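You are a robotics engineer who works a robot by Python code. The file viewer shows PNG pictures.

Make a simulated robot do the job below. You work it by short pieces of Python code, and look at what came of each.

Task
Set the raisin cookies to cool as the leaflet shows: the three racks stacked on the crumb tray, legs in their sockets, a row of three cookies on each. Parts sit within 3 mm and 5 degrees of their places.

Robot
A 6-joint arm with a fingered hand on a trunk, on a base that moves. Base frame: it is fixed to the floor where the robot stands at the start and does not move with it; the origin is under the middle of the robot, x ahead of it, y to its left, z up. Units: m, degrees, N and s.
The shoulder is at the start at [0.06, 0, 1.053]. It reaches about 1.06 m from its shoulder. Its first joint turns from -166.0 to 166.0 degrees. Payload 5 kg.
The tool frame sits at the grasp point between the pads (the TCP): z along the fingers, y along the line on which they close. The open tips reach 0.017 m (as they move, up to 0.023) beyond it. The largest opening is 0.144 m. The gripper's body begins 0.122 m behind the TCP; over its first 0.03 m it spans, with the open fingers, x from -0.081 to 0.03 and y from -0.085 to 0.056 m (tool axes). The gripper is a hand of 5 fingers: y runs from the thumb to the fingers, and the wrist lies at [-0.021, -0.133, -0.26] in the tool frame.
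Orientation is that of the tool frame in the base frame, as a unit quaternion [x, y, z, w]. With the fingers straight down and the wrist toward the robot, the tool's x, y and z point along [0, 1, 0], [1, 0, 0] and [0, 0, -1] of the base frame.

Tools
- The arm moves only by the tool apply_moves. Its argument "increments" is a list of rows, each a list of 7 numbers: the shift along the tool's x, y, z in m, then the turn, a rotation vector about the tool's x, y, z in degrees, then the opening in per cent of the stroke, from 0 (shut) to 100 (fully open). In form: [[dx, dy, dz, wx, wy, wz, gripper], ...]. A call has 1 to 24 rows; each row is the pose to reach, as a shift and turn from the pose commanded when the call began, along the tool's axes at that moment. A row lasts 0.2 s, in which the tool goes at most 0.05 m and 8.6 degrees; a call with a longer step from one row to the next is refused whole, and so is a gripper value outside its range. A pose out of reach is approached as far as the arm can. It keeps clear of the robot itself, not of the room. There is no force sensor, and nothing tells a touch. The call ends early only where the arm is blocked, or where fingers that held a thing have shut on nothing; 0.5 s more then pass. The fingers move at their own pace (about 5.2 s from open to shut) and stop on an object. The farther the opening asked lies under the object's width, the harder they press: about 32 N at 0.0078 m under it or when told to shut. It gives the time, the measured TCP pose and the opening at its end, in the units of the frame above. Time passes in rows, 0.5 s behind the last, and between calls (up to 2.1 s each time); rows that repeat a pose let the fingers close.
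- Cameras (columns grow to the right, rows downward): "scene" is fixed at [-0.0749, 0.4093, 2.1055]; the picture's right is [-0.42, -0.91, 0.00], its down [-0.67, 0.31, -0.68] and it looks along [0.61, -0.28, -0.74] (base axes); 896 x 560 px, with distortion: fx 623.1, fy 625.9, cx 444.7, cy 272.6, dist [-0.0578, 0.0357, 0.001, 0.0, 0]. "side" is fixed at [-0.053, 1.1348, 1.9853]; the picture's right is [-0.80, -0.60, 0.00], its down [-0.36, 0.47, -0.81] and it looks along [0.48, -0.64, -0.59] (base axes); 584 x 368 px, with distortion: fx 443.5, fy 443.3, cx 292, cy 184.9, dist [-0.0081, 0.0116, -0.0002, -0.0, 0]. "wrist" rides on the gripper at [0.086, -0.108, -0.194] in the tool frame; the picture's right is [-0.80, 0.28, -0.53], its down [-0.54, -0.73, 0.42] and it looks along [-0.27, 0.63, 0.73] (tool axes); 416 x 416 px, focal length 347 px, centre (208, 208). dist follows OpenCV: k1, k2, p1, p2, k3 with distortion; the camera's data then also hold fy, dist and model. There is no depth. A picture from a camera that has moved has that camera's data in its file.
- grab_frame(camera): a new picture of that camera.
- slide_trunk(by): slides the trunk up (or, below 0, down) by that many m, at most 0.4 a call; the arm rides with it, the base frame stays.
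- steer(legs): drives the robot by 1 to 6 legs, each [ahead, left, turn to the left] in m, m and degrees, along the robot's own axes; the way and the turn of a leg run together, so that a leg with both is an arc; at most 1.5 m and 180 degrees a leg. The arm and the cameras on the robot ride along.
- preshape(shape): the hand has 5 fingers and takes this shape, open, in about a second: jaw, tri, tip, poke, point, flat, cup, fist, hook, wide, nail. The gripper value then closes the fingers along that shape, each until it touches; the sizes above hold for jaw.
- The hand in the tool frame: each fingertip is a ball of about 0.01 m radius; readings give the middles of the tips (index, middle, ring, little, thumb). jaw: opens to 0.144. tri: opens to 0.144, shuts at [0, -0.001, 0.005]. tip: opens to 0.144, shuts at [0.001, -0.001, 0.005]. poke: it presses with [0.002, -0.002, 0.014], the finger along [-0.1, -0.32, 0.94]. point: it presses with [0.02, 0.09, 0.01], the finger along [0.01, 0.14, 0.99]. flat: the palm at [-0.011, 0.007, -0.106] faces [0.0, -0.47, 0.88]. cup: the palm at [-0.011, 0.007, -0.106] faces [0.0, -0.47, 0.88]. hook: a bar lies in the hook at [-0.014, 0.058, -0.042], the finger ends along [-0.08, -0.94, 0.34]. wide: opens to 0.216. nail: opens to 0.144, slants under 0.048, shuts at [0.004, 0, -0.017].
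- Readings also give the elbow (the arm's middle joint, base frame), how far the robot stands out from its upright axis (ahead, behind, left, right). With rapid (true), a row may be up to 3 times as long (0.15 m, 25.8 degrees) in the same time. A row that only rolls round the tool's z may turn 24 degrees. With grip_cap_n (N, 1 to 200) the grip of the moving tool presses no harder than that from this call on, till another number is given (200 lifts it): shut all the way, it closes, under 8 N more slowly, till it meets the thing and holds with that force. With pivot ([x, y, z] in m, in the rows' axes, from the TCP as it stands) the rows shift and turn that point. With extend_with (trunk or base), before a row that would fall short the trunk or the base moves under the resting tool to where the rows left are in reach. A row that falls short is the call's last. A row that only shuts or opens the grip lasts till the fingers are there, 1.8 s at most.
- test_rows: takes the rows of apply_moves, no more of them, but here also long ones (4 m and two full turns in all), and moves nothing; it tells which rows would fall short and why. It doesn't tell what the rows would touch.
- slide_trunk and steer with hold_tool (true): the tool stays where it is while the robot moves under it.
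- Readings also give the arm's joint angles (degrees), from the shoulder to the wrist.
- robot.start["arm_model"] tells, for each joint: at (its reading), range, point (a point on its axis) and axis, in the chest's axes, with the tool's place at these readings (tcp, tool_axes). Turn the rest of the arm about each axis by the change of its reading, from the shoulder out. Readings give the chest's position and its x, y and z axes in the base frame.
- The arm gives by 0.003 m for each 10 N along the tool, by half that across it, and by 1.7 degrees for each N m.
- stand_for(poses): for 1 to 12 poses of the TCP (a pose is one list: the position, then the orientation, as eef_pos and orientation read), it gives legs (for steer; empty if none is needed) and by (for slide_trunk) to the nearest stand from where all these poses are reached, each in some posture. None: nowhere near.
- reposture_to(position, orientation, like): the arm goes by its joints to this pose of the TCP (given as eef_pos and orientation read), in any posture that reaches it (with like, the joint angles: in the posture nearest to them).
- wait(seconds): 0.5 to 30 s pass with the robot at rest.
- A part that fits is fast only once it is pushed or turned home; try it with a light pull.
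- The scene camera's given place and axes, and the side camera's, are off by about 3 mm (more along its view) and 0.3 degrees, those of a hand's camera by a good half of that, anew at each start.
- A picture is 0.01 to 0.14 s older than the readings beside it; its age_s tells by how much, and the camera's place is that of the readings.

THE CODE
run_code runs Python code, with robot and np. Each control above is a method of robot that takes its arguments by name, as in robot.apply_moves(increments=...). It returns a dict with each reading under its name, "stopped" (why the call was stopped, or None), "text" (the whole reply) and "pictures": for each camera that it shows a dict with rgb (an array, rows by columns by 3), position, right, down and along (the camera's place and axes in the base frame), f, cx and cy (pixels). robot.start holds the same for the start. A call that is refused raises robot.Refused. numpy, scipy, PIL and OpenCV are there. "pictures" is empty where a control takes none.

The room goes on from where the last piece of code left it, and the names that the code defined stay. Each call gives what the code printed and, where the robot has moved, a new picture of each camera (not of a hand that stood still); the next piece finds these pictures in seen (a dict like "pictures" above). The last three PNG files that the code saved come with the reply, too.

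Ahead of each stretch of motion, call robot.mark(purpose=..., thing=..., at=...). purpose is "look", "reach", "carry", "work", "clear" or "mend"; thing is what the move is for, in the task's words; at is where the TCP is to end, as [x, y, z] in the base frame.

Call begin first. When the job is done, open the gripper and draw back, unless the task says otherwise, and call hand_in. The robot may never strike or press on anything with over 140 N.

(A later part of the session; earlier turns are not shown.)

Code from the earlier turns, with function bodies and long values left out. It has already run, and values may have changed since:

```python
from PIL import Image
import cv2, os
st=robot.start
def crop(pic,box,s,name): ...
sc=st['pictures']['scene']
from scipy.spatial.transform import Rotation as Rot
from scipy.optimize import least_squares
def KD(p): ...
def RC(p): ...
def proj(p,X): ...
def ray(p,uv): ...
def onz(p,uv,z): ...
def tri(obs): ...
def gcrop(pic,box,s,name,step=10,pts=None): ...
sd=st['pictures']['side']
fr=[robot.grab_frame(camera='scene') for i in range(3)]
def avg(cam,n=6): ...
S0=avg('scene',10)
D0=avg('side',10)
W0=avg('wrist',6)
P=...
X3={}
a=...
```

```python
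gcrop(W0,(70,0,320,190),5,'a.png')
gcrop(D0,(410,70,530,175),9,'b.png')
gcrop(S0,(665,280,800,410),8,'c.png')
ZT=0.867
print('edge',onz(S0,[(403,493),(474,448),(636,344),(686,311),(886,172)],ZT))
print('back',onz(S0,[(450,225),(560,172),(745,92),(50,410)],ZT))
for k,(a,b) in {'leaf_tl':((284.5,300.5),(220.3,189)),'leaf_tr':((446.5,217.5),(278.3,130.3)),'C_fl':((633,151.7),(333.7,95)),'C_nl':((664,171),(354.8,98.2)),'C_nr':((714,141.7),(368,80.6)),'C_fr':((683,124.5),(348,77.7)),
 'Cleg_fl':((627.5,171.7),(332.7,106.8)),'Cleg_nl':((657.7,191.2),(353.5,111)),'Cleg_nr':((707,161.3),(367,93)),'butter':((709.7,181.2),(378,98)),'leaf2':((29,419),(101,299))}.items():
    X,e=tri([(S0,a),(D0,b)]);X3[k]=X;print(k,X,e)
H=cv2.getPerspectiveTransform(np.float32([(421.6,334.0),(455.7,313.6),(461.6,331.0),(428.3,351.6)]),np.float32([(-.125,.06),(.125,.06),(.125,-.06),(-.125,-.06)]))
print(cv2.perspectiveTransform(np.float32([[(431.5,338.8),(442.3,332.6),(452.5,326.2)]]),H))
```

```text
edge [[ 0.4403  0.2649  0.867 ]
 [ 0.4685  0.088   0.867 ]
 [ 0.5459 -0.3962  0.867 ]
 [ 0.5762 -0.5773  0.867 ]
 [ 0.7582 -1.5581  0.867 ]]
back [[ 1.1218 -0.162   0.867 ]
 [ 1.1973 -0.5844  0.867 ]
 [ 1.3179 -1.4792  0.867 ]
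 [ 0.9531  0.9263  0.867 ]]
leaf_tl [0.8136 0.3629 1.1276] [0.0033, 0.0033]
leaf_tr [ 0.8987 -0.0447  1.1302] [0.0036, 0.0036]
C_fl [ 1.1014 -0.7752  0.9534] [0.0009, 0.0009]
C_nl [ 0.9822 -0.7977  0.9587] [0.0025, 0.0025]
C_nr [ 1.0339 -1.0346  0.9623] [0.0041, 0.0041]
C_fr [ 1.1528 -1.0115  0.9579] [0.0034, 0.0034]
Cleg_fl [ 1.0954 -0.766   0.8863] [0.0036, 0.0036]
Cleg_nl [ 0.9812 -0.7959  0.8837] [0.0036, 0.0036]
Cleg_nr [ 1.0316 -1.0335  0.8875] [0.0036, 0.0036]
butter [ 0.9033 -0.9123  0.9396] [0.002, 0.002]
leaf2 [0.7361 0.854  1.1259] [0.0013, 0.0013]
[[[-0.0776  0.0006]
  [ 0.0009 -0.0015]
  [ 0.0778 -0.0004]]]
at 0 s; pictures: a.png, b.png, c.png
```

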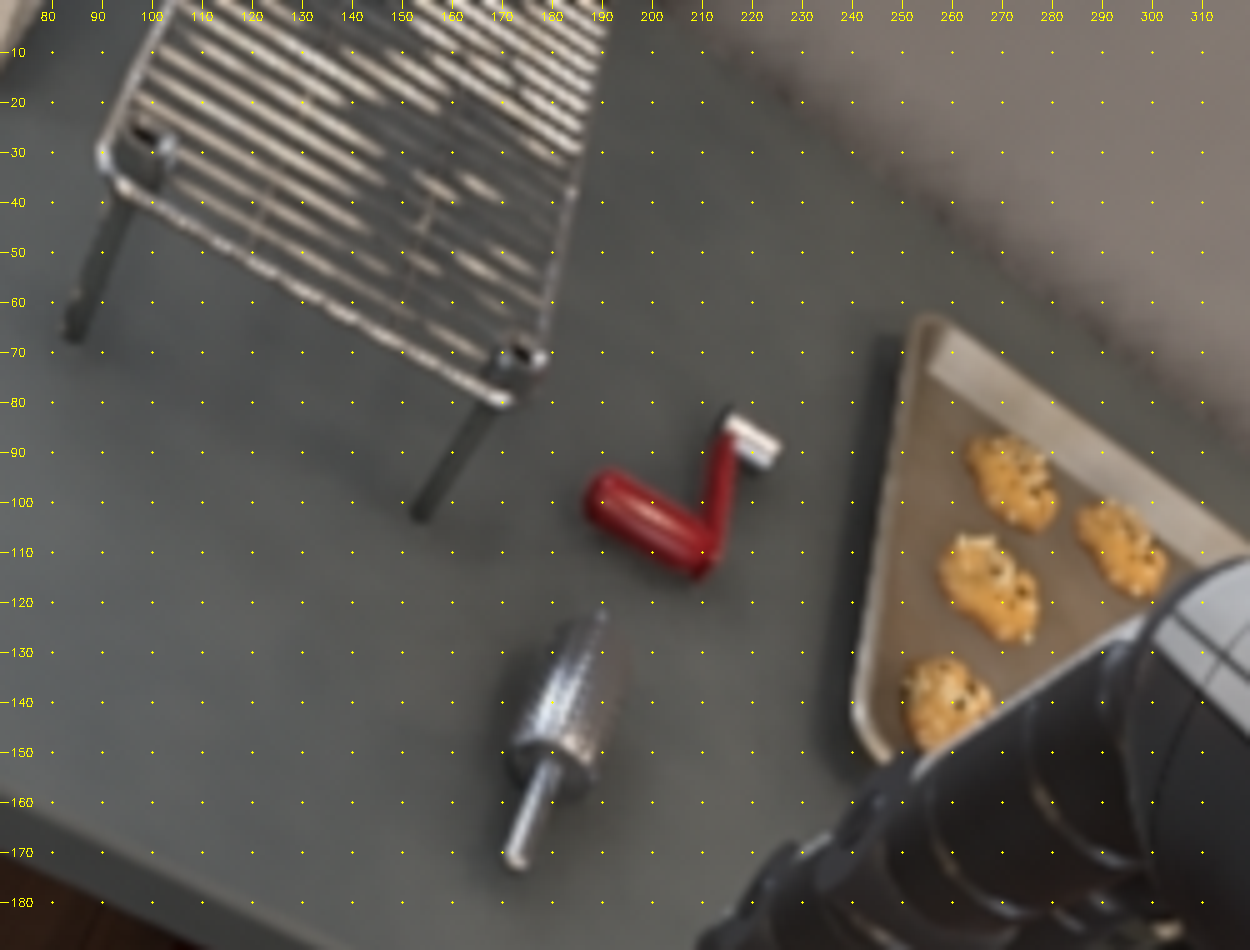

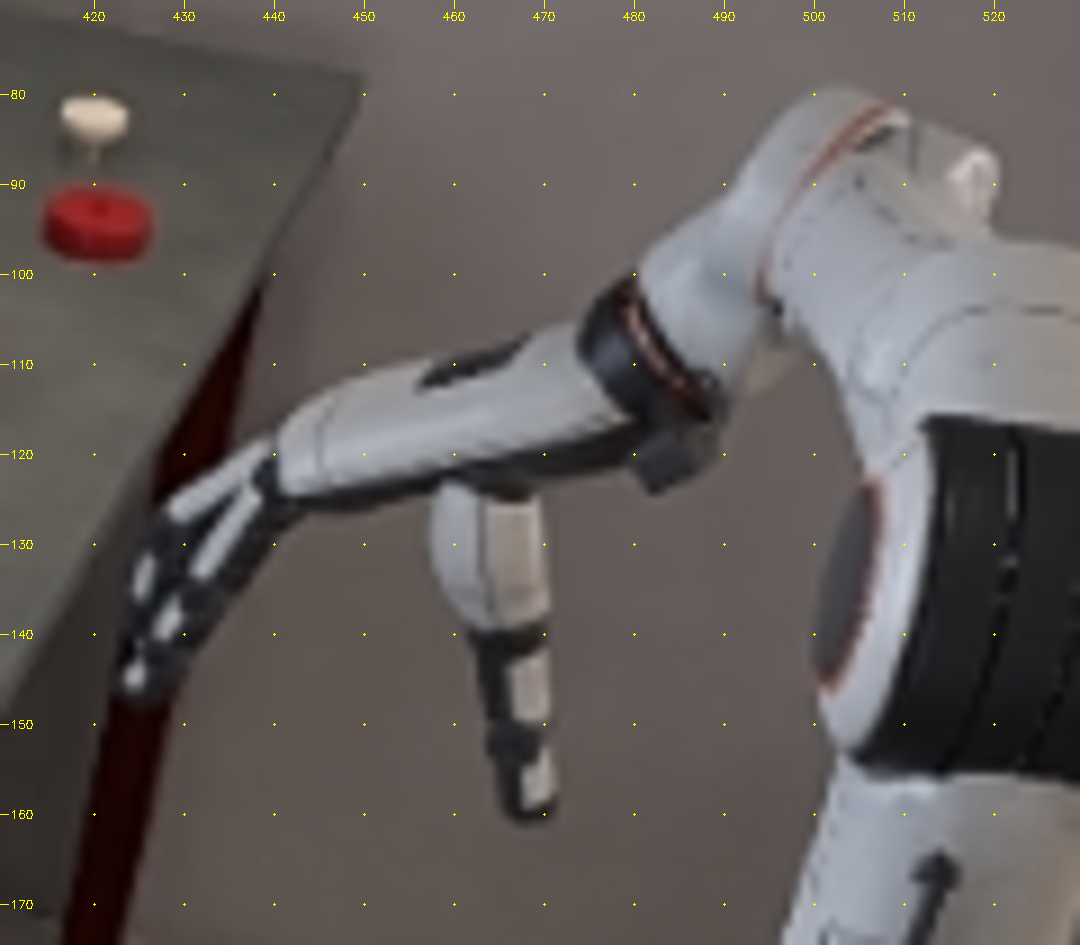

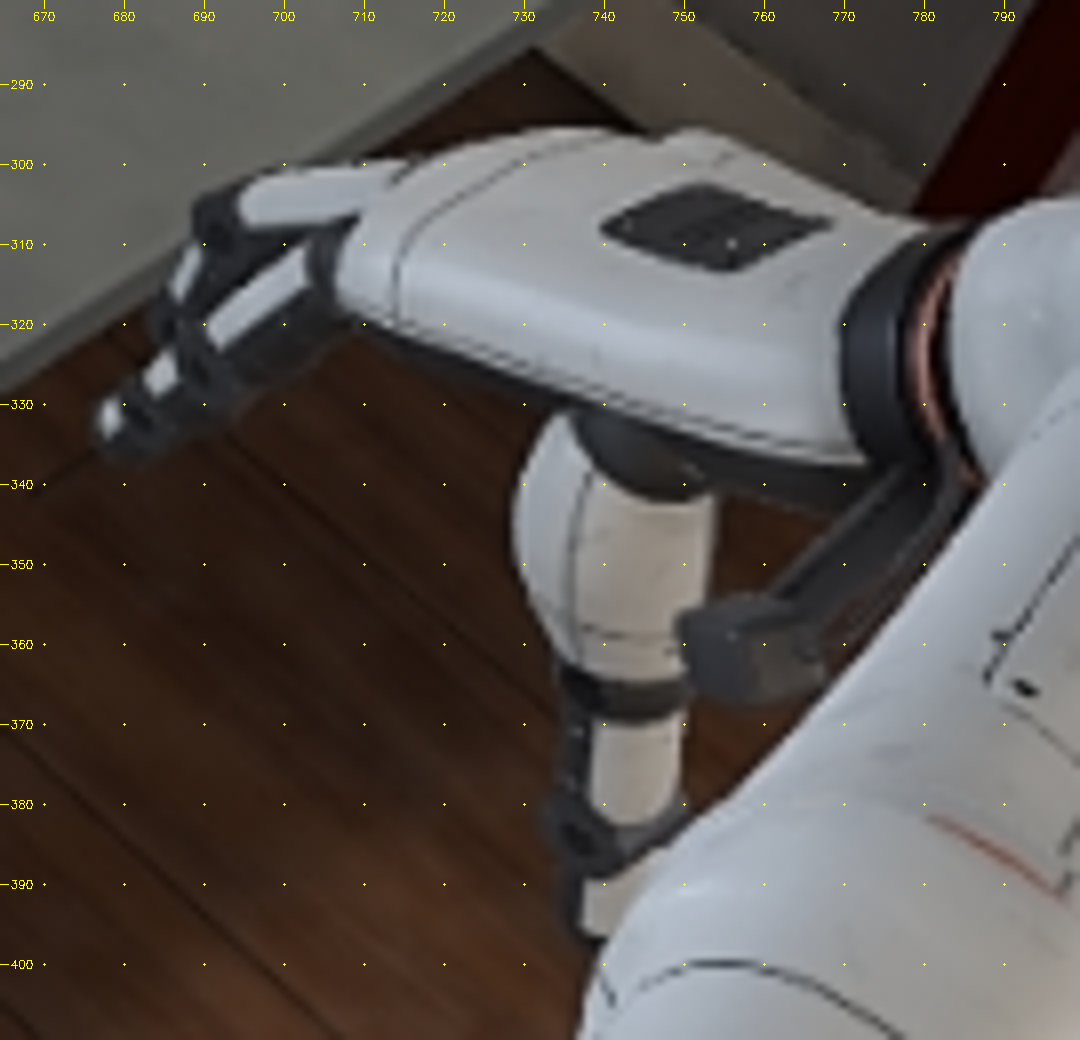

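```python
def corr(p,d):
    # d: 3 shift (camera axes, m), 3 rot (camera axes, rad)
    R,C=RC(p); q=dict(p)
    R2=Rot.from_rotvec(d[3:6]).as_matrix()@R
    q['position']=C+R.T@np.array(d[:3]); q['right'],q['down'],q['along']=R2
    q['cx']=p['cx']-.5;q['cy']=p['cy']-.5
    return q
def fproj(p,X):
    X=np.atleast_2d(X);R=np.array([p['right'],p['down'],p['along']]);Y=(X-p['position'])@R.T
    x=Y[:,0]/Y[:,2];y=Y[:,1]/Y[:,2]
    if 'dist' in p:
        k1,k2,p1,p2,k3=p['dist'];r2=x*x+y*y;s=1+k1*r2+k2*r2*r2+k3*r2**3
        x,y=x*s+2*p1*x*y+p2*(r2+2*x*x),y*s+p1*(r2+2*y*y)+2*p2*x*y
    return np.c_[p['f']*x+p['cx'],p.get('fy',p['f'])*y+p['cy']]
class Prob:
    def __init__(s,par): s.par={k:np.atleast_1d(np.array(v,float)) for k,v in par.items()}
    def un(s,x):
        o={};i=0
        for k,v in s.par.items(): o[k]=x[i:i+len(v)];i+=len(v)
        return o
    def solve(s,f,**kw):
        x0=np.concatenate(list(s.par.values()))
        r=least_squares(lambda x:f(s.un(x)),x0,x_scale=1e-3,**kw)
        s.par=s.un(r.x);s.r=r
        s.sd=s.un(np.sqrt(np.diag(np.linalg.pinv(r.jac.T@r.jac))));return s.par
# object frame: u = short axis (away from robot), v = long axis (left)
def W(pose,loc):
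    loc=np.atleast_2d(np.array(loc,float));c,s=np.cos(pose[2]),np.sin(pose[2])
    return np.c_[pose[0]+c*loc[:,0]-s*loc[:,1],pose[1]+s*loc[:,0]+c*loc[:,1],loc[:,2]]
CN={'fl':(1,1),'fr':(1,-1),'nl':(-1,1),'nr':(-1,-1)}
obs=[] # cam, pic, obj, corner, level, uv, sigma
for c in CN:
    obs+=[('S',S0,'T',c,'ts',P['t_'+c][0],.15),('D',D0,'T',c,'ts',P['t_'+c][1],.15),('S',S0,'A',c,'rs',P['A_'+c][0],.2),('D',D0,'A',c,'rs',P['A_'+c][1],.5)]
for c in ['nl','nr','fr']: obs+=[('S',S0,'A',c,'leg',P['Aleg_'+c][0],.5),('D',D0,'A',c,'leg',P['Aleg_'+c][1],.5)]
# rack B: yaw about -75 deg: u points to -y, v points to +x ; B_nl(world near-left) -> u=-1,v=-1 ; near-right -> u=+1,v=-1 ; far-right u=+1,v=+1
obs+=[('S',S0,'B','nr','rs',(524.6,317.6),.3),('D',D0,'B','nr','rs',(337.2,175.5),.5),('W',W0,'B','nr','rs',(98.7,26.3),.5),
('S',S0,'B','fr','rs',(559.8,293.0),.4),('D',D0,'B','fr','rs',(345.8,161),.7),('W',W0,'B','fr','rs',(173.8,70.2),.5),
('S',S0,'B','fl','rs',(491.7,238.4),.3),('D',D0,'B','fl','rs',(291.8,148.7),.6),
('S',S0,'B','nr','leg',(521.5,338.6),.5),('D',D0,'B','nr','leg',(336,191),.5),('W',W0,'B','nr','leg',(84.2,67),.6),
('S',S0,'B','fr','leg',(555.7,313.8),.5),('D',D0,'B','fr','leg',(344.8,176),.5),('W',W0,'B','fr','leg',(153.5,103),.6)]
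for c,l,a,b in [('fl','rs',(633,151.7),(333.7,95)),('nl','rs',(664,171),(354.8,98.2)),('nr','rs',(714,141.7),(368,80.6)),('fr','rs',(683,124.5),(348,77.7)),('fl','leg',(627.5,171.7),(332.7,106.8)),('nl','leg',(657.7,191.2),(353.5,111)),('nr','leg',(707,161.3),(367,93))]:
    obs+=[('S',S0,'C',c,l,a,.4),('D',D0,'C',c,l,b,.6)]
free={k:[('S',S0,P[k][0],.5),('D',D0,P[k][1],.5)] for k in P if k[0]=='c'}
free['c1'].append(('W',W0,(272,96),1));free['c2'].append(('W',W0,(294,109),1));free['c4'].append(('W',W0,(267.5,117),1))
par=dict(S=np.zeros(6),D=np.zeros(6),W=np.zeros(6),T=[.728,.612,.16],A=[.577,.229,.12],B=[.82,-.18,-1.3],C=[1.07,-.92,.2],h=[.0605,.125],z=[.867,.016,.077])
for k in free: par[k]=X3[k]
def res(q):
    r=[q['S'][:3]/[.003,.003,.005],q['S'][3:]/np.radians(.3),q['D'][:3]/[.003,.003,.005],q['D'][3:]/np.radians(.3),q['W'][:3]/.0017,q['W'][3:]/np.radians(.2)]
    cc={}
    def C(cam,pic):
        if id(pic) not in cc: cc[id(pic)]=corr(pic,q[cam])
        return cc[id(pic)]
    for cam,pic,o,c,l,uv,sg in obs:
        z=q['z'][0]+{'ts':q['z'][1],'rs':q['z'][2],'leg':0.001}[l]
        r.append((fproj(C(cam,pic),W(q[o],[CN[c][0]*q['h'][0],CN[c][1]*q['h'][1],z]))[0]-uv)/sg)
    for k,L in free.items():
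        for cam,pic,uv,sg in L: r.append((fproj(C(cam,pic),q[k])[0]-uv)/sg)
    return np.concatenate(r)
pb=Prob(par);Q=pb.solve(res,loss='soft_l1')
for k in Q: print(k,Q[k],pb.sd[k])
print(np.sqrt(np.mean(pb.r.fun**2)))
Sc=corr(S0,Q['S']);Dc=corr(D0,Q['D']);Wc=corr(W0,Q['W'])
def ortho(p,pose,z,ur,vr,res=.0005):
    # picture: up = +u, left = +v
    u=np.arange(ur[1],ur[0]-1e-9,-res);v=np.arange(vr[1],vr[0]-1e-9,-res)
    V,U=np.meshgrid(v,u);X=W(pose,np.c_[U.ravel(),V.ravel(),np.full(U.size,z)])
    uv=fproj(p,X).astype(np.float32).reshape(U.shape+(2,))
    bad=((X-p['position'])@p['along']).reshape(U.shape)<0.01; uv[bad]=-10
    return cv2.remap(p['rgb'],uv[...,0],uv[...,1],cv2.INTER_CUBIC),u,v
def peak(pr,x,lo,hi,sign=1):
    m=(x>lo)&(x<hi);y=sign*pr[m];xx=x[m];y=y-(y.max()+np.median(y))/2;y=np.clip(y,0,None);return float((y*xx).sum()/y.sum())
for dz in [.058,.062,.066]:
  for nm,p in (('S',Sc),('D',Dc)):
    im,u,v=ortho(p,Q['A'],Q['z'][0]+dz,(-.09,.09),(-.15,.15));g=im[...,2].astype(float)
    pu=g[:,(v<0.0)&(v>-.1)].mean(1);pv=g[(abs(u)<.045)].mean(0)
    print(dz,nm,np.array([peak(pu,u,-.08,-.055),peak(pu,u,.055,.072),peak(pv,v,-.145,-.12),peak(pv,v,.123,.145)]))
Image.fromarray(np.vstack([ortho(p,Q['A'],Q['z'][0]+.062,(-.09,.09),(-.15,.15),.0003)[0] for p in (Sc,Dc)])).save('a.png')
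```

```text
S [-0.0007  0.0027 -0.0026 -0.0055  0.0006 -0.0018] [0.0024 0.0033 0.0035 0.0024 0.002  0.0026]
D [ 0.     -0.0016  0.0012  0.0013  0.0024 -0.0003] [0.0027 0.0028 0.0044 0.0016 0.0022 0.0033]
W [ 0.0002 -0.0001  0.0003 -0.0005  0.0002 -0.0008] [0.0016 0.0017 0.0017 0.0033 0.0029 0.0032]
T [0.7334 0.6127 0.1619] [0.0037 0.0031 0.0031]
A [0.5816 0.2285 0.1243] [0.0032 0.0023 0.0033]
B [ 0.8264 -0.1823 -1.3216] [0.0038 0.0026 0.0044]
C [ 1.0888 -0.9321  0.2191] [0.0058 0.0048 0.0049]
h [0.0612 0.1261] [0.0003 0.0004]
z [0.8604 0.0195 0.0802] [0.0035 0.0019 0.0008]
c1 [ 0.9862 -0.4843  0.8691] [0.0064 0.0045 0.0053]
c2 [ 1.0037 -0.552   0.8703] [0.0068 0.005  0.0055]
c3 [ 1.0068 -0.6396  0.873 ] [0.0081 0.0077 0.0078]
c4 [ 0.8979 -0.4881  0.8714] [0.0061 0.0044 0.0053]
c5 [ 0.903  -0.5723  0.8725] [0.0071 0.0069 0.0074]
c6 [ 0.9171 -0.6551  0.872 ] [0.0074 0.0076 0.0076]
c7 [ 0.8066 -0.4836  0.8735] [0.0063 0.0062 0.0072]
c8 [ 0.8299 -0.5744  0.8718] [0.0066 0.0068 0.0073]
c9 [ 0.8444 -0.6585  0.8684] [0.0071 0.0078 0.0079]
0.5207537051730835
0.058 S [-0.0657  0.0613 -0.1375  0.1344]
0.058 D [-0.0671  0.0718 -0.1438  0.1271]
0.062 S [-0.0676  0.0719 -0.1362  0.1348]
0.062 D [-0.0687  0.0712 -0.1415  0.1303]
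0.066 S [-0.0696  0.0709 -0.1348  0.1352]
0.066 D [-0.0705  0.0696 -0.1372  0.1335]
at 0 s; pictures: a.png
```

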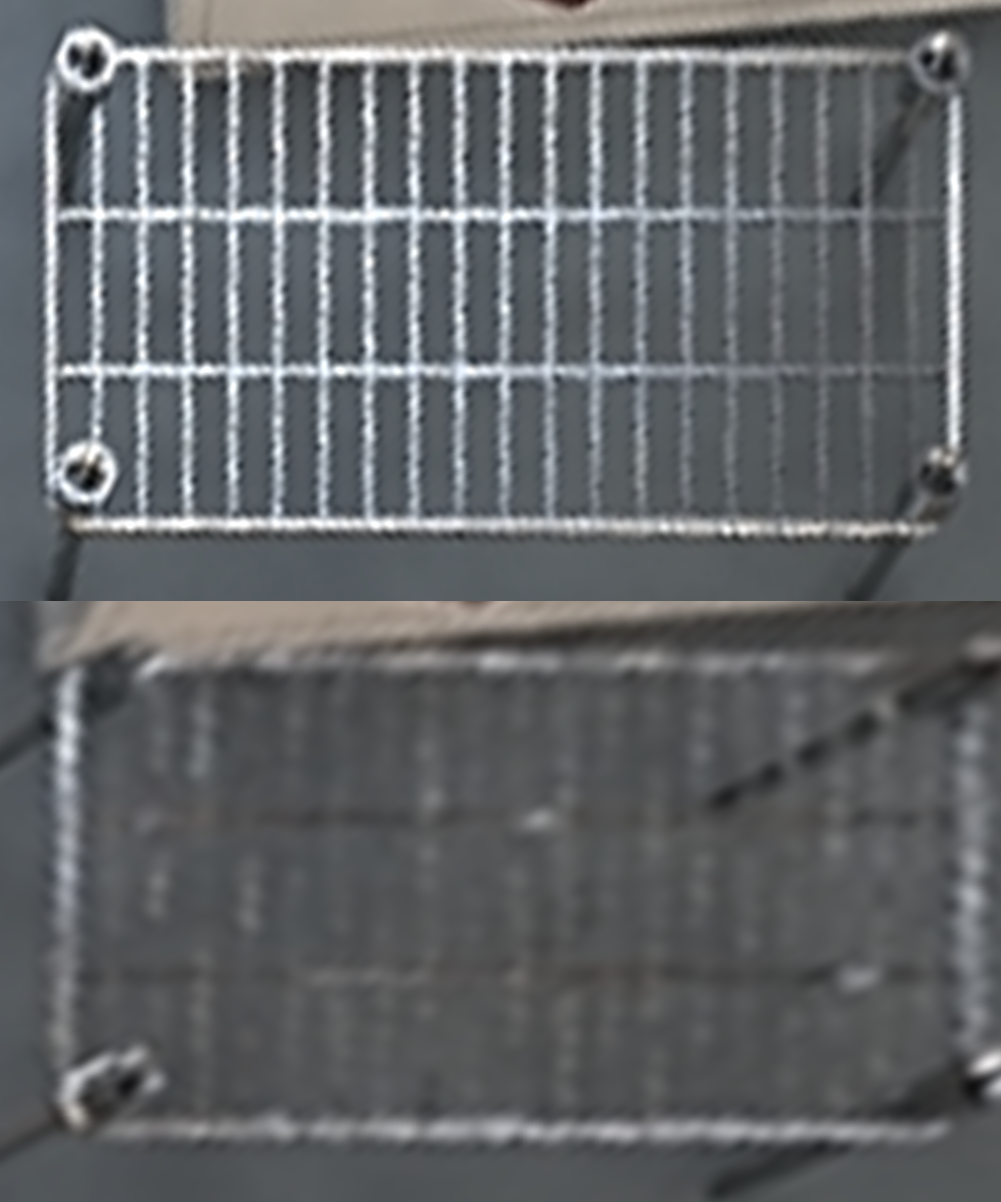

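```python
AM=st['arm_model'];AT=np.array(AM['at']);PT=np.array(AM['point']);AX=np.array(AM['axis']);RG=np.array(AM['range']);JI=[0,1,3,4,5,6]
def rod(a,t):
    a=a/np.linalg.norm(a);K=np.array([[0,-a[2],a[1]],[a[2],0,-a[0]],[-a[1],a[0],0]]);return np.eye(3)+np.sin(t)*K+(1-np.cos(t))*K@K
def fk(q,full=False):
    R=np.eye(3);t=np.zeros(3);pts=[];axs=[]
    for i in JI:
        pts.append(R@PT[i]+t);axs.append(R@AX[i])
        Ri=rod(AX[i],np.radians(q[i]-AT[i]));t=t+R@(PT[i]-Ri@PT[i]);R=R@Ri
    p=R@np.array(AM['tcp'])+t;Rt=R@np.array(AM['tool_axes']).T
    return (p,Rt,np.array(pts),np.array(axs)) if full else (p,Rt)
def Rz(d): return rod(np.array([0,0,1.]),np.radians(d))
RD=np.array([[0,1,0],[1,0,0],[0,0,-1.]])
def Rdown(yaw): return Rz(yaw)@RD
def ik(p,R,base,q0,it=80):
    # base: x,y,heading,chest z
    B=Rz(base[2]);pc=B.T@(np.array(p)-[base[0],base[1],base[3]]);Rc=B.T@R;q=np.array(q0,float)
    for i in range(it):
        a,Ra,pts,axs=fk(q,True);e=np.r_[pc-a,.25*Rot.from_matrix(Rc@Ra.T).as_rotvec()]
        if np.linalg.norm(e)<2e-5:break
        J=np.vstack([np.cross(axs,a-pts).T,.25*axs.T]);d=J.T@np.linalg.solve(J@J.T+2e-5*np.eye(6),e)
        d=np.degrees(d);d*=min(1,12/np.abs(d).max());q[JI]+=d;q=np.clip(q,RG[:,0],RG[:,1])
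    return q,np.linalg.norm(e)
q=AT.copy()
for r in np.arange(.5,1.0,.05):
    q,e=ik([.06+r,0,.875],Rdown(0),[0,0,0,1.053],q);print(round(r,2),q.round(0),round(e,4))
q=AT.copy()
for r in np.arange(.7,1.0,.05):
    q,e=ik([.06+r,0,1.1],Rdown(0),[0,0,0,1.053],q);print(round(r,2),q.round(0),round(e,4))
print('table leg',onz(Sc,[(568,485)],0),onz(Dc,[(361,302)],0),onz(Dc,[(417,190)],0))
gcrop(D0,(364,168,584,368),5,'a.png')
gcrop(S0,(560,400,896,560),4,'b.png')
```

```text
0.5 [  3.   3.   0. 134.  15.   8. -22.] 0.0
0.55 [  3.  10.   0. 125.  10.  10. -17.] 0.0
0.6 [  3.  16.   0. 116.   5.  13. -14.] 0.0
0.65 [  2.  23.   0. 106.   2.  16. -12.] 0.0
0.7 [  2.  30.   0.  96.  -1.  20. -11.] 0.0
0.75 [  2.  37.   0.  84.  -3.  26. -11.] 0.0
0.8 [  2.  45.   0.  70.  -6.  32. -12.] 0.0
0.85 [  2.  56.   0.  52.  -9.  41. -14.] 0.0
0.9 [  2.  78.   0.  11. -16.  63. -19.] 0.0051
0.95 [  1.  79.   0.  11. -14.  58. -17.] 0.0426
0.7 [  2.  20.   0.  78. -12.  53. -17.] 0.0
0.75 [  2.  29.   0.  64. -14.  58. -18.] 0.0
0.8 [  2.  41.   0.  46. -17.  66. -20.] 0.0
0.85 [  2.  55.   0.  22. -20.  77. -23.] 0.0102
0.9 [  2.  57.   0.  22. -19.  73. -21.] 0.0481
0.95 [  2.  58.   0.  22. -17.  69. -19.] 0.0869
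1.0 [  1.  59.   0.  22. -16.  66. -17.] 0.1265
table leg [ 0.5899 -0.3757  0.    ] [ 0.6012 -0.365   0.    ] [ 0.786  -1.5125  0.    ]
at 0 s; pictures: a.png, b.png
```

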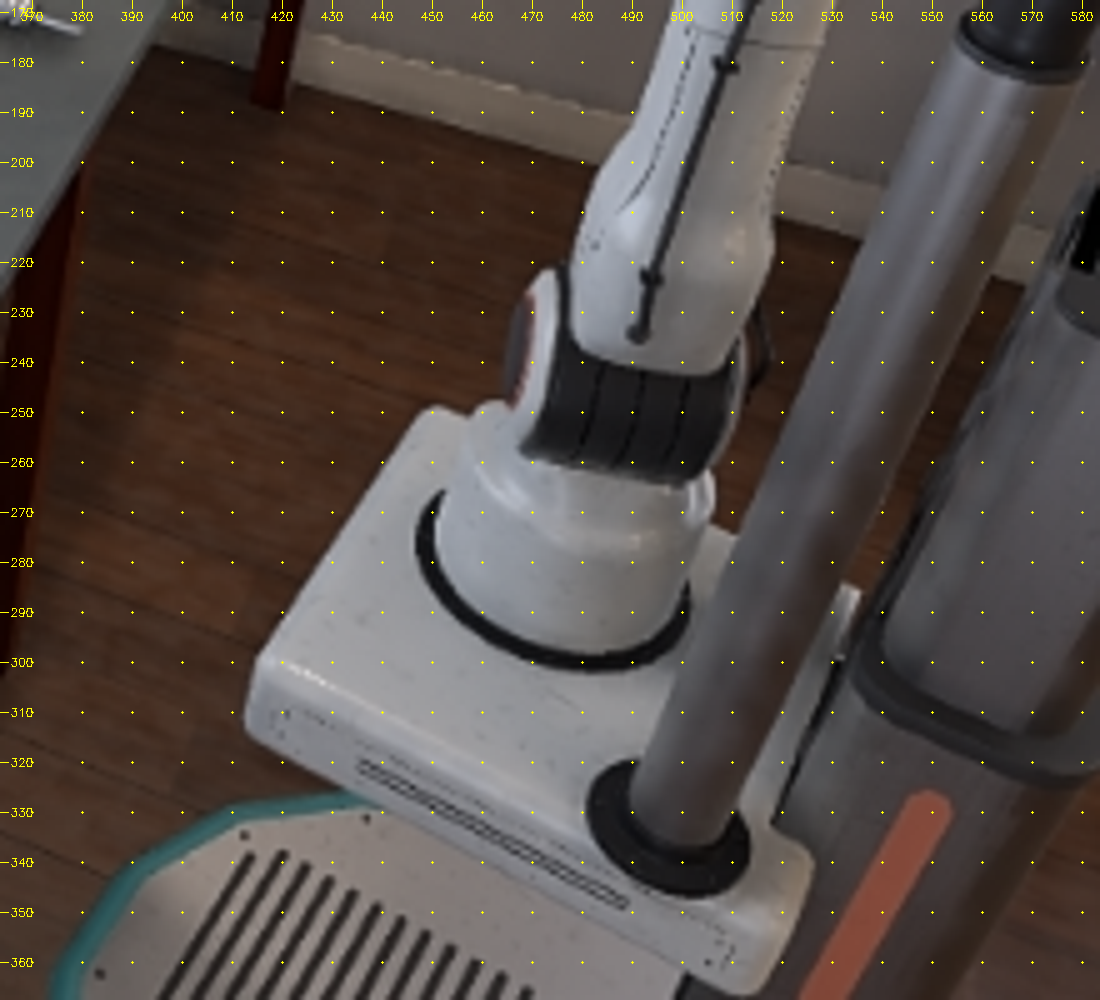

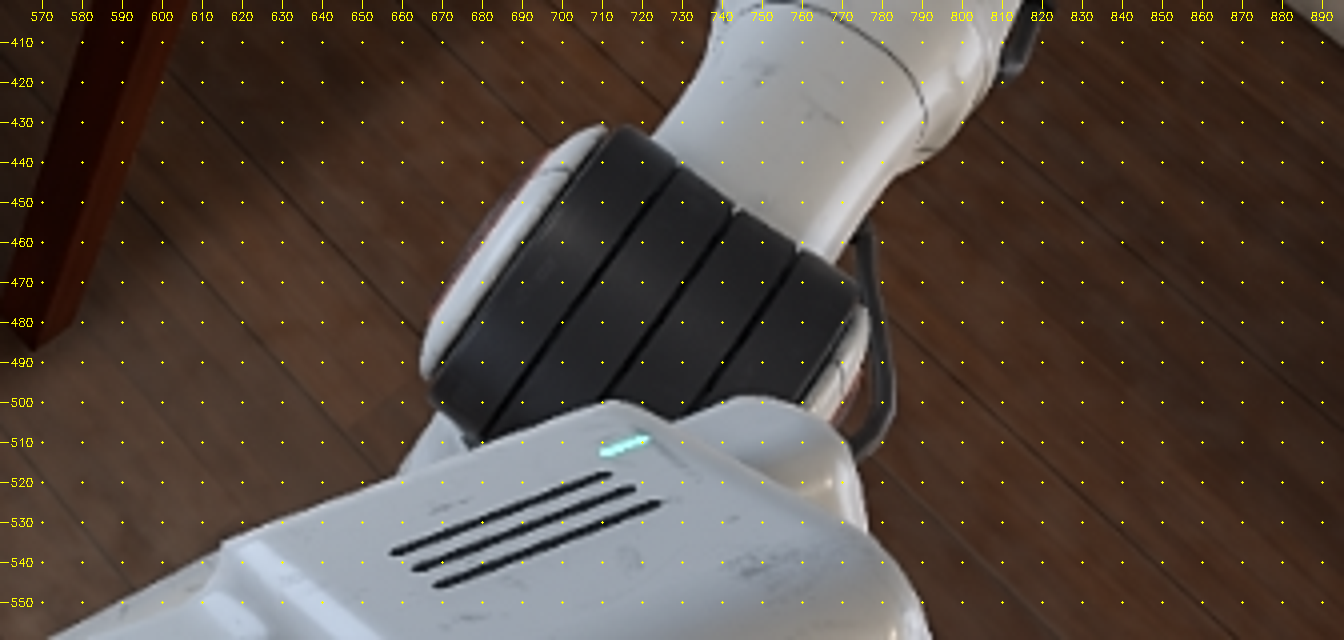

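```python
from scipy.interpolate import PchipInterpolator
TH=9.5
def ab(a,b,z=0): return Rz(TH)@np.array([a,b,z],float)
def toab(p): 
    p=np.array(p,float); return p@Rz(TH)
last=st
LOG=[]
def upd(r,show=True):
    global last
    last=r;LOG.append({k:v for k,v in r.items() if k!='pictures'})
    if show:
        p,R=pose();print('t',r['t'],'stopped',r['stopped'],'pos',p,'ab',toab(p)[:2],'ypr',Rot.from_matrix(R@RD.T).as_euler('ZYX',degrees=True).round(2),'w',r['grip_width'],'q',r['joint angles'],'base',r['robot x, y, heading'])
    return r
def pose(r=None):
    r=r or last
    return np.array(r['eef_pos'],float),Rot.from_quat(r['orientation']).as_matrix()
def curbase():
    c=last['chest position'];a=np.array(last['chest axes'])[0];return [c[0],c[1],np.degrees(np.arctan2(a[1],a[0])),c[2]]
G=[100.]
def plan(wps,v=.045,w=7.5,start=None,ramp=2.5,g0=None):
    p0,R0=start or pose()
    Ps=[p0];Vs=[np.zeros(3)];Gs=[G[0] if g0 is None else g0]
    for p,R,g in wps:
        if R is None: R=Rot.from_rotvec(Vs[-1]).as_matrix()@R0
        elif np.isscalar(R): R=Rdown(R)
        Ps.append(np.array(p,float));Vs.append(Rot.from_matrix(R@R0.T).as_rotvec());Gs.append(Gs[-1] if g is None else g)
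    Y=np.c_[np.array(Ps),np.array(Vs),Gs]
    cost=lambda Y:np.maximum(np.linalg.norm(np.diff(Y[:,:3],axis=0),axis=1)/v,np.degrees(np.linalg.norm(np.diff(Y[:,3:6],axis=0),axis=1))/w)+1e-7
    s=np.r_[0,np.cumsum(cost(Y))];f=PchipInterpolator(s,Y);ss=np.linspace(0,s[-1],600);c=np.r_[0,np.cumsum(cost(f(ss)))]
    n=1
    while True:
        k=np.arange(n);sp=np.minimum(1,np.minimum((k+1)/ramp,(n-k)/(ramp+.5)))
        if sp.sum()>=c[-1]:break
        n+=1
    Z=f(np.interp(np.cumsum(sp)/sp.sum()*c[-1],c,ss))
    return [(z[:3],Rot.from_rotvec(z[3:6]).as_matrix()@R0,float(np.clip(z[6],0,100))) for z in Z]
def torows(path,start=None):
    p0,R0=start or pose()
    return [[*map(float,R0.T@(p-p0)),*map(float,Rot.from_matrix(R0.T@R).as_rotvec(degrees=True)),g] for p,R,g in path]
def check(path,base=None,q=None,every=3):
    base=base or curbase();q=np.array(last['joint angles'] if q is None else q,float);mx=0
    for i,(p,R,g) in enumerate(path):
        q2,e=ik(p,R,base,q);d=np.abs(q2-q).max();q=q2
        if i%every==0 or i==len(path)-1 or e>5e-4 or d>15: print(i,toab(p).round(3),q.round(0),'dq',round(d),'e',round(e,4))
    return q
def run(path,**kw):
    start=pose()
    for i in range(0,len(path),24):
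        ch=path[i:i+24];r=robot.apply_moves(increments=torows(ch,start),**kw);upd(r);G[0]=ch[-1][2];start=ch[-1][:2]
        if r['stopped']: print(r['text']);break
    print('miss mm',((pose()[0]-path[-1][0])*1000).round(1))
    return r
def B(a,b,h=TH,z=1.053): p=ab(a,b);return [p[0],p[1],h,z]
for bb in [B(.06,.12),B(.08,.08),B(.04,.16)]:
    print(bb)
    for nm,p,y in [('A',[*Q['A'][:2],.915],7.1),('A',[*Q['A'][:2],1.0],7.1),('T',[*Q['T'][:2],.92],9.3),('T',[*Q['T'][:2],1.02],9.3)]:
        q,e=ik(p,Rdown(y),bb,[0,20,0,100,0,40,-20]);print(nm,q.round(0),round(e,4))
for k,(a,b) in {'leaf_tl':((284.5,300.5),(220.3,189)),'leaf_tr':((446.5,217.5),(278.3,130.3)),'leaf_br':((482.6,326.3),(312.5,193)),'leaf2':((29,419),(101,299)),'box':((256,496),(253.5,309.5)),'box2':((304,474),(273,287.8)),'butter':((709.7,181.2),(378,98))}.items():
    X,e=tri([(Sc,a),(Dc,b)]);X3[k]=X;print(k,toab(X),e)
print('leaf bl',toab(onz(Dc,(265,260.8),.861)),'leaf2 br',toab(onz(Sc,(138,521),.861)),'foot',toab(onz(Dc,(218,244),.861)))
for k in 'TABC':print(k,toab([*Q[k][:2],0]),np.degrees(Q[k][2]))
```

```text
[np.float64(0.03937142338895257), np.float64(0.12825712853610843), 9.5, 1.053]
A [  1.  -3.   0. 133.  -7.  15.   1.] 0.0
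A [  1. -11.   0. 127. -10.  31.  -5.] 0.0
T [-31.  43.   0.  68. -41.  47.  36.] 0.0
T [-31.  39.   0.  59. -40.  60.  25.] 0.0
[np.float64(0.0656990396541243), np.float64(0.09210665659183273), 9.5, 1.053]
A [ -6.  -6.   0. 136. -24.  16.  22.] 0.0
A [ -6. -14.   0. 130. -19.  32.   8.] 0.0
T [-35.  43.   0.  66. -44.  50.  40.] 0.0
T [-35.  40.   0.  57. -42.  62.  28.] 0.0
[np.float64(0.013043807123780832), np.float64(0.16440760048038414), 9.5, 1.053]
A [  7.   0.   0. 130.   8.  16. -19.] 0.0
A [  7.  -7.   0. 124.  -2.  31. -17.] 0.0
T [-27.  42.   0.  69. -38.  45.  32.] 0.0
T [-27.  39.   0.  60. -37.  58.  21.] 0.0
leaf_tl [0.8674 0.2223 1.1247] [0.0012, 0.0012]
leaf_tr [ 0.8868 -0.1987  1.124 ] [0.0011, 0.0011]
leaf_br [ 0.736  -0.2064  0.864 ] [0.0006, 0.0006]
leaf2 [0.8701 0.7216 1.1255] [0.0005, 0.0005]
box [0.6224 0.4407 0.9112] [0.0001, 0.0001]
box2 [0.6124 0.341  0.9087] [0.0005, 0.0005]
butter [ 0.7534 -1.0778  0.9211] [0.0006, 0.0006]
leaf bl [0.7176 0.2145 0.861 ] leaf2 br [0.7341 0.6615 0.861 ] foot [0.9103 0.2212 0.861 ]
T [0.8245 0.4833 0.    ] 9.277233042533954
A [0.6113 0.1294 0.    ] 7.120918853029191
B [ 0.785  -0.3162  0.    ] -75.72402059596867
C [ 0.92  -1.099  0.   ] 12.553413119165803
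at 0 s; pictures: none, as the robot has not moved
```

```python
def steer_to(a,b,h=TH):
    c=curbase();t=ab(a,b);dh=h-c[2]
    d=Rz(c[2]+dh/2).T@np.array([t[0]-c[0],t[1]-c[1],0])/np.sinc(np.radians(dh)/2/np.pi)
    return upd(robot.steer(legs=[[float(d[0]),float(d[1]),float(dh)]]))
robot.mark(purpose='reach',thing='first rack',at=[float(Q['A'][0]),float(Q['A'][1]),0.92])
steer_to(.04,.14)
upd(robot.preshape(shape='wide'));print(last['fingertips'])
path=plan([(ab(.52,-.08,1.06),8.5,90),([*Q['A'][:2],0.985],7.1,80)])
q=check(path)
print(robot.test_rows(increments=torows(path))['text'])
```

```text
t 1.4 stopped None pos [ 0.4145 -0.1685  1.0844] ab [ 0.381  -0.2346] ypr [ 9.41  0.09 -0.07] w 0.1439 q [69.5, -4.3, 0.0, 108.6, 15.8, 78.3, -104.4] base [0.0209, 0.142, 9.2]
t 2.4 stopped None pos [ 0.4148 -0.1676  1.0845] ab [ 0.3814 -0.2338] ypr [9.41 0.   0.  ] w 0.2145 q [69.5, -4.3, 0.0, 108.6, 15.9, 78.4, -104.6] base [0.021, 0.1424, 9.2]
[[0.0088, 0.1154, -0.0229], [-0.0164, 0.1186, -0.0239], [-0.0392, 0.1191, -0.0275], [-0.0648, 0.1109, -0.0549], [0.0, -0.1202, -0.0216]]
0 [ 0.395 -0.222  1.084] [  67.   -5.    0.  110.   16.   76. -102.] dq 3 e 0.0
3 [ 0.482 -0.135  1.071] [ 50. -10.   0. 116.  18.  62. -82.] dq 7 e 0.0
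6 [ 0.55  -0.025  1.046] [ 30. -12.   0. 122.  15.  47. -57.] dq 9 e 0.0
9 [0.6   0.09  1.002] [ 10.  -9.   0. 125.   2.  32. -24.] dq 12 e 0.0
11 [0.611 0.129 0.985] [  4.  -7.   0. 125.  -5.  28. -10.] dq 5 e 0.0
every row is in reach
fingertips at the last pose, as now bent (base frame): [[0.695, 0.252, 1.007], [0.7, 0.228, 1.009], [0.703, 0.205, 1.012], [0.699, 0.178, 1.04], [0.462, 0.214, 1.007]]
at 2 s; pictures: scene, wrist, side
```

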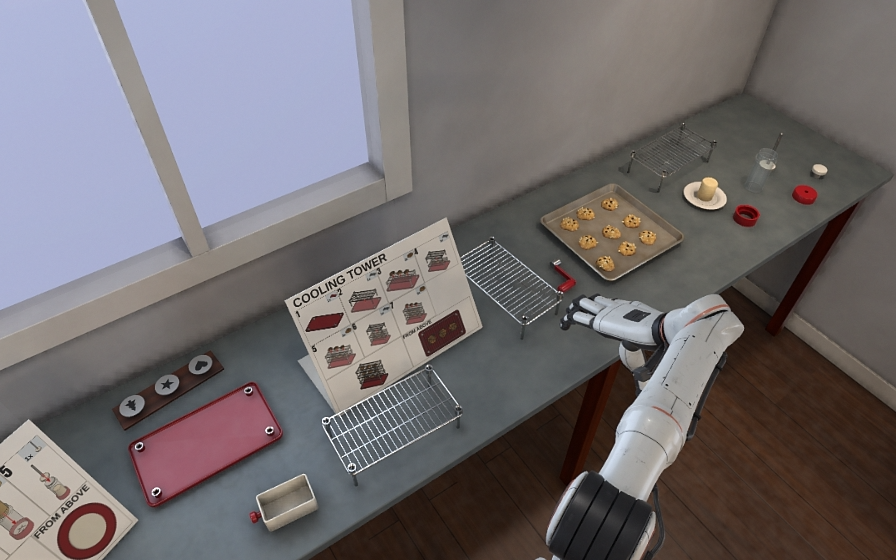

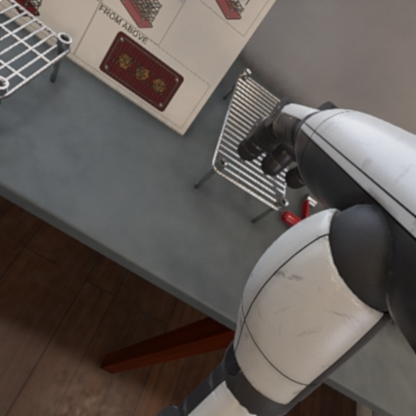

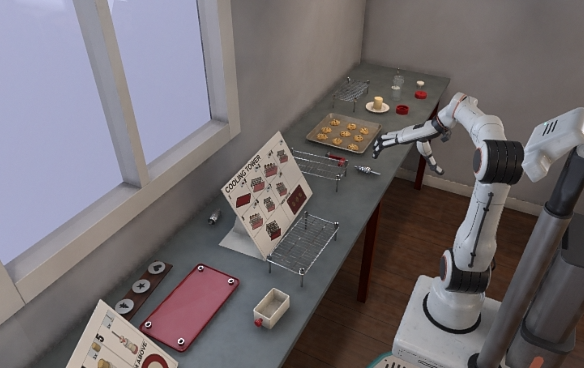

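```python
W1=avg('wrist');W1['rd']=last
def rackpts(pose,z0=None,q=None):
    q=q or Q;z0=q['z'][0] if z0 is None else z0
    return np.vstack([W(pose,[[a*q['h'][0],b*q['h'][1],z0+dz] for a,b in CN.values()]) for dz in (q['z'][2],0)])
def rackframe(pose,z,n=12,hu=.07,hv=.135):
    t=np.linspace(-.9,.9,n)
    return W(pose,np.r_[np.c_[t*0+hu,t*hv,t*0+z],np.c_[t*0-hu,t*hv,t*0+z],np.c_[t*hu,t*0+hv,t*0+z],np.c_[t*hu,t*0-hv,t*0+z]])
c=corr(W1,Q['W'])
gcrop(W1,(0,0,310,230),4,'a.png',pts=fproj(c,np.r_[rackpts(Q['A']),rackpts(Q['B'])]))
gcrop(W1,(90,20,200,140),9,'b.png')
run(path);print(last['fingertips'])
W2=avg('wrist');W2['rd']=last
c=corr(W2,Q['W'])
gcrop(W2,(0,0,416,416),3,'c.png',step=20,pts=fproj(c,np.r_[rackpts(Q['A']),rackframe(Q['A'],Q['z'][0]+.066)]))
```

```text
t 5.9 stopped None pos [0.5803 0.227  0.9838] ab [0.6098 0.1281] ypr [ 7.22  0.01 -0.16] w 0.1733 q [3.8, -6.7, 0.0, 125.5, -4.9, 28.0, -10.7] base [0.021, 0.1423, 9.2]
miss mm [-1.3 -1.5 -1.2]
[[0.0069, 0.0966, -0.0036], [-0.0162, 0.0958, -0.0042], [-0.0396, 0.0971, -0.0092], [-0.0603, 0.0937, -0.0365], [-0.0002, -0.0977, -0.0061]]
at 6 s; pictures: scene, wrist, side, a.png, b.png, c.png
```

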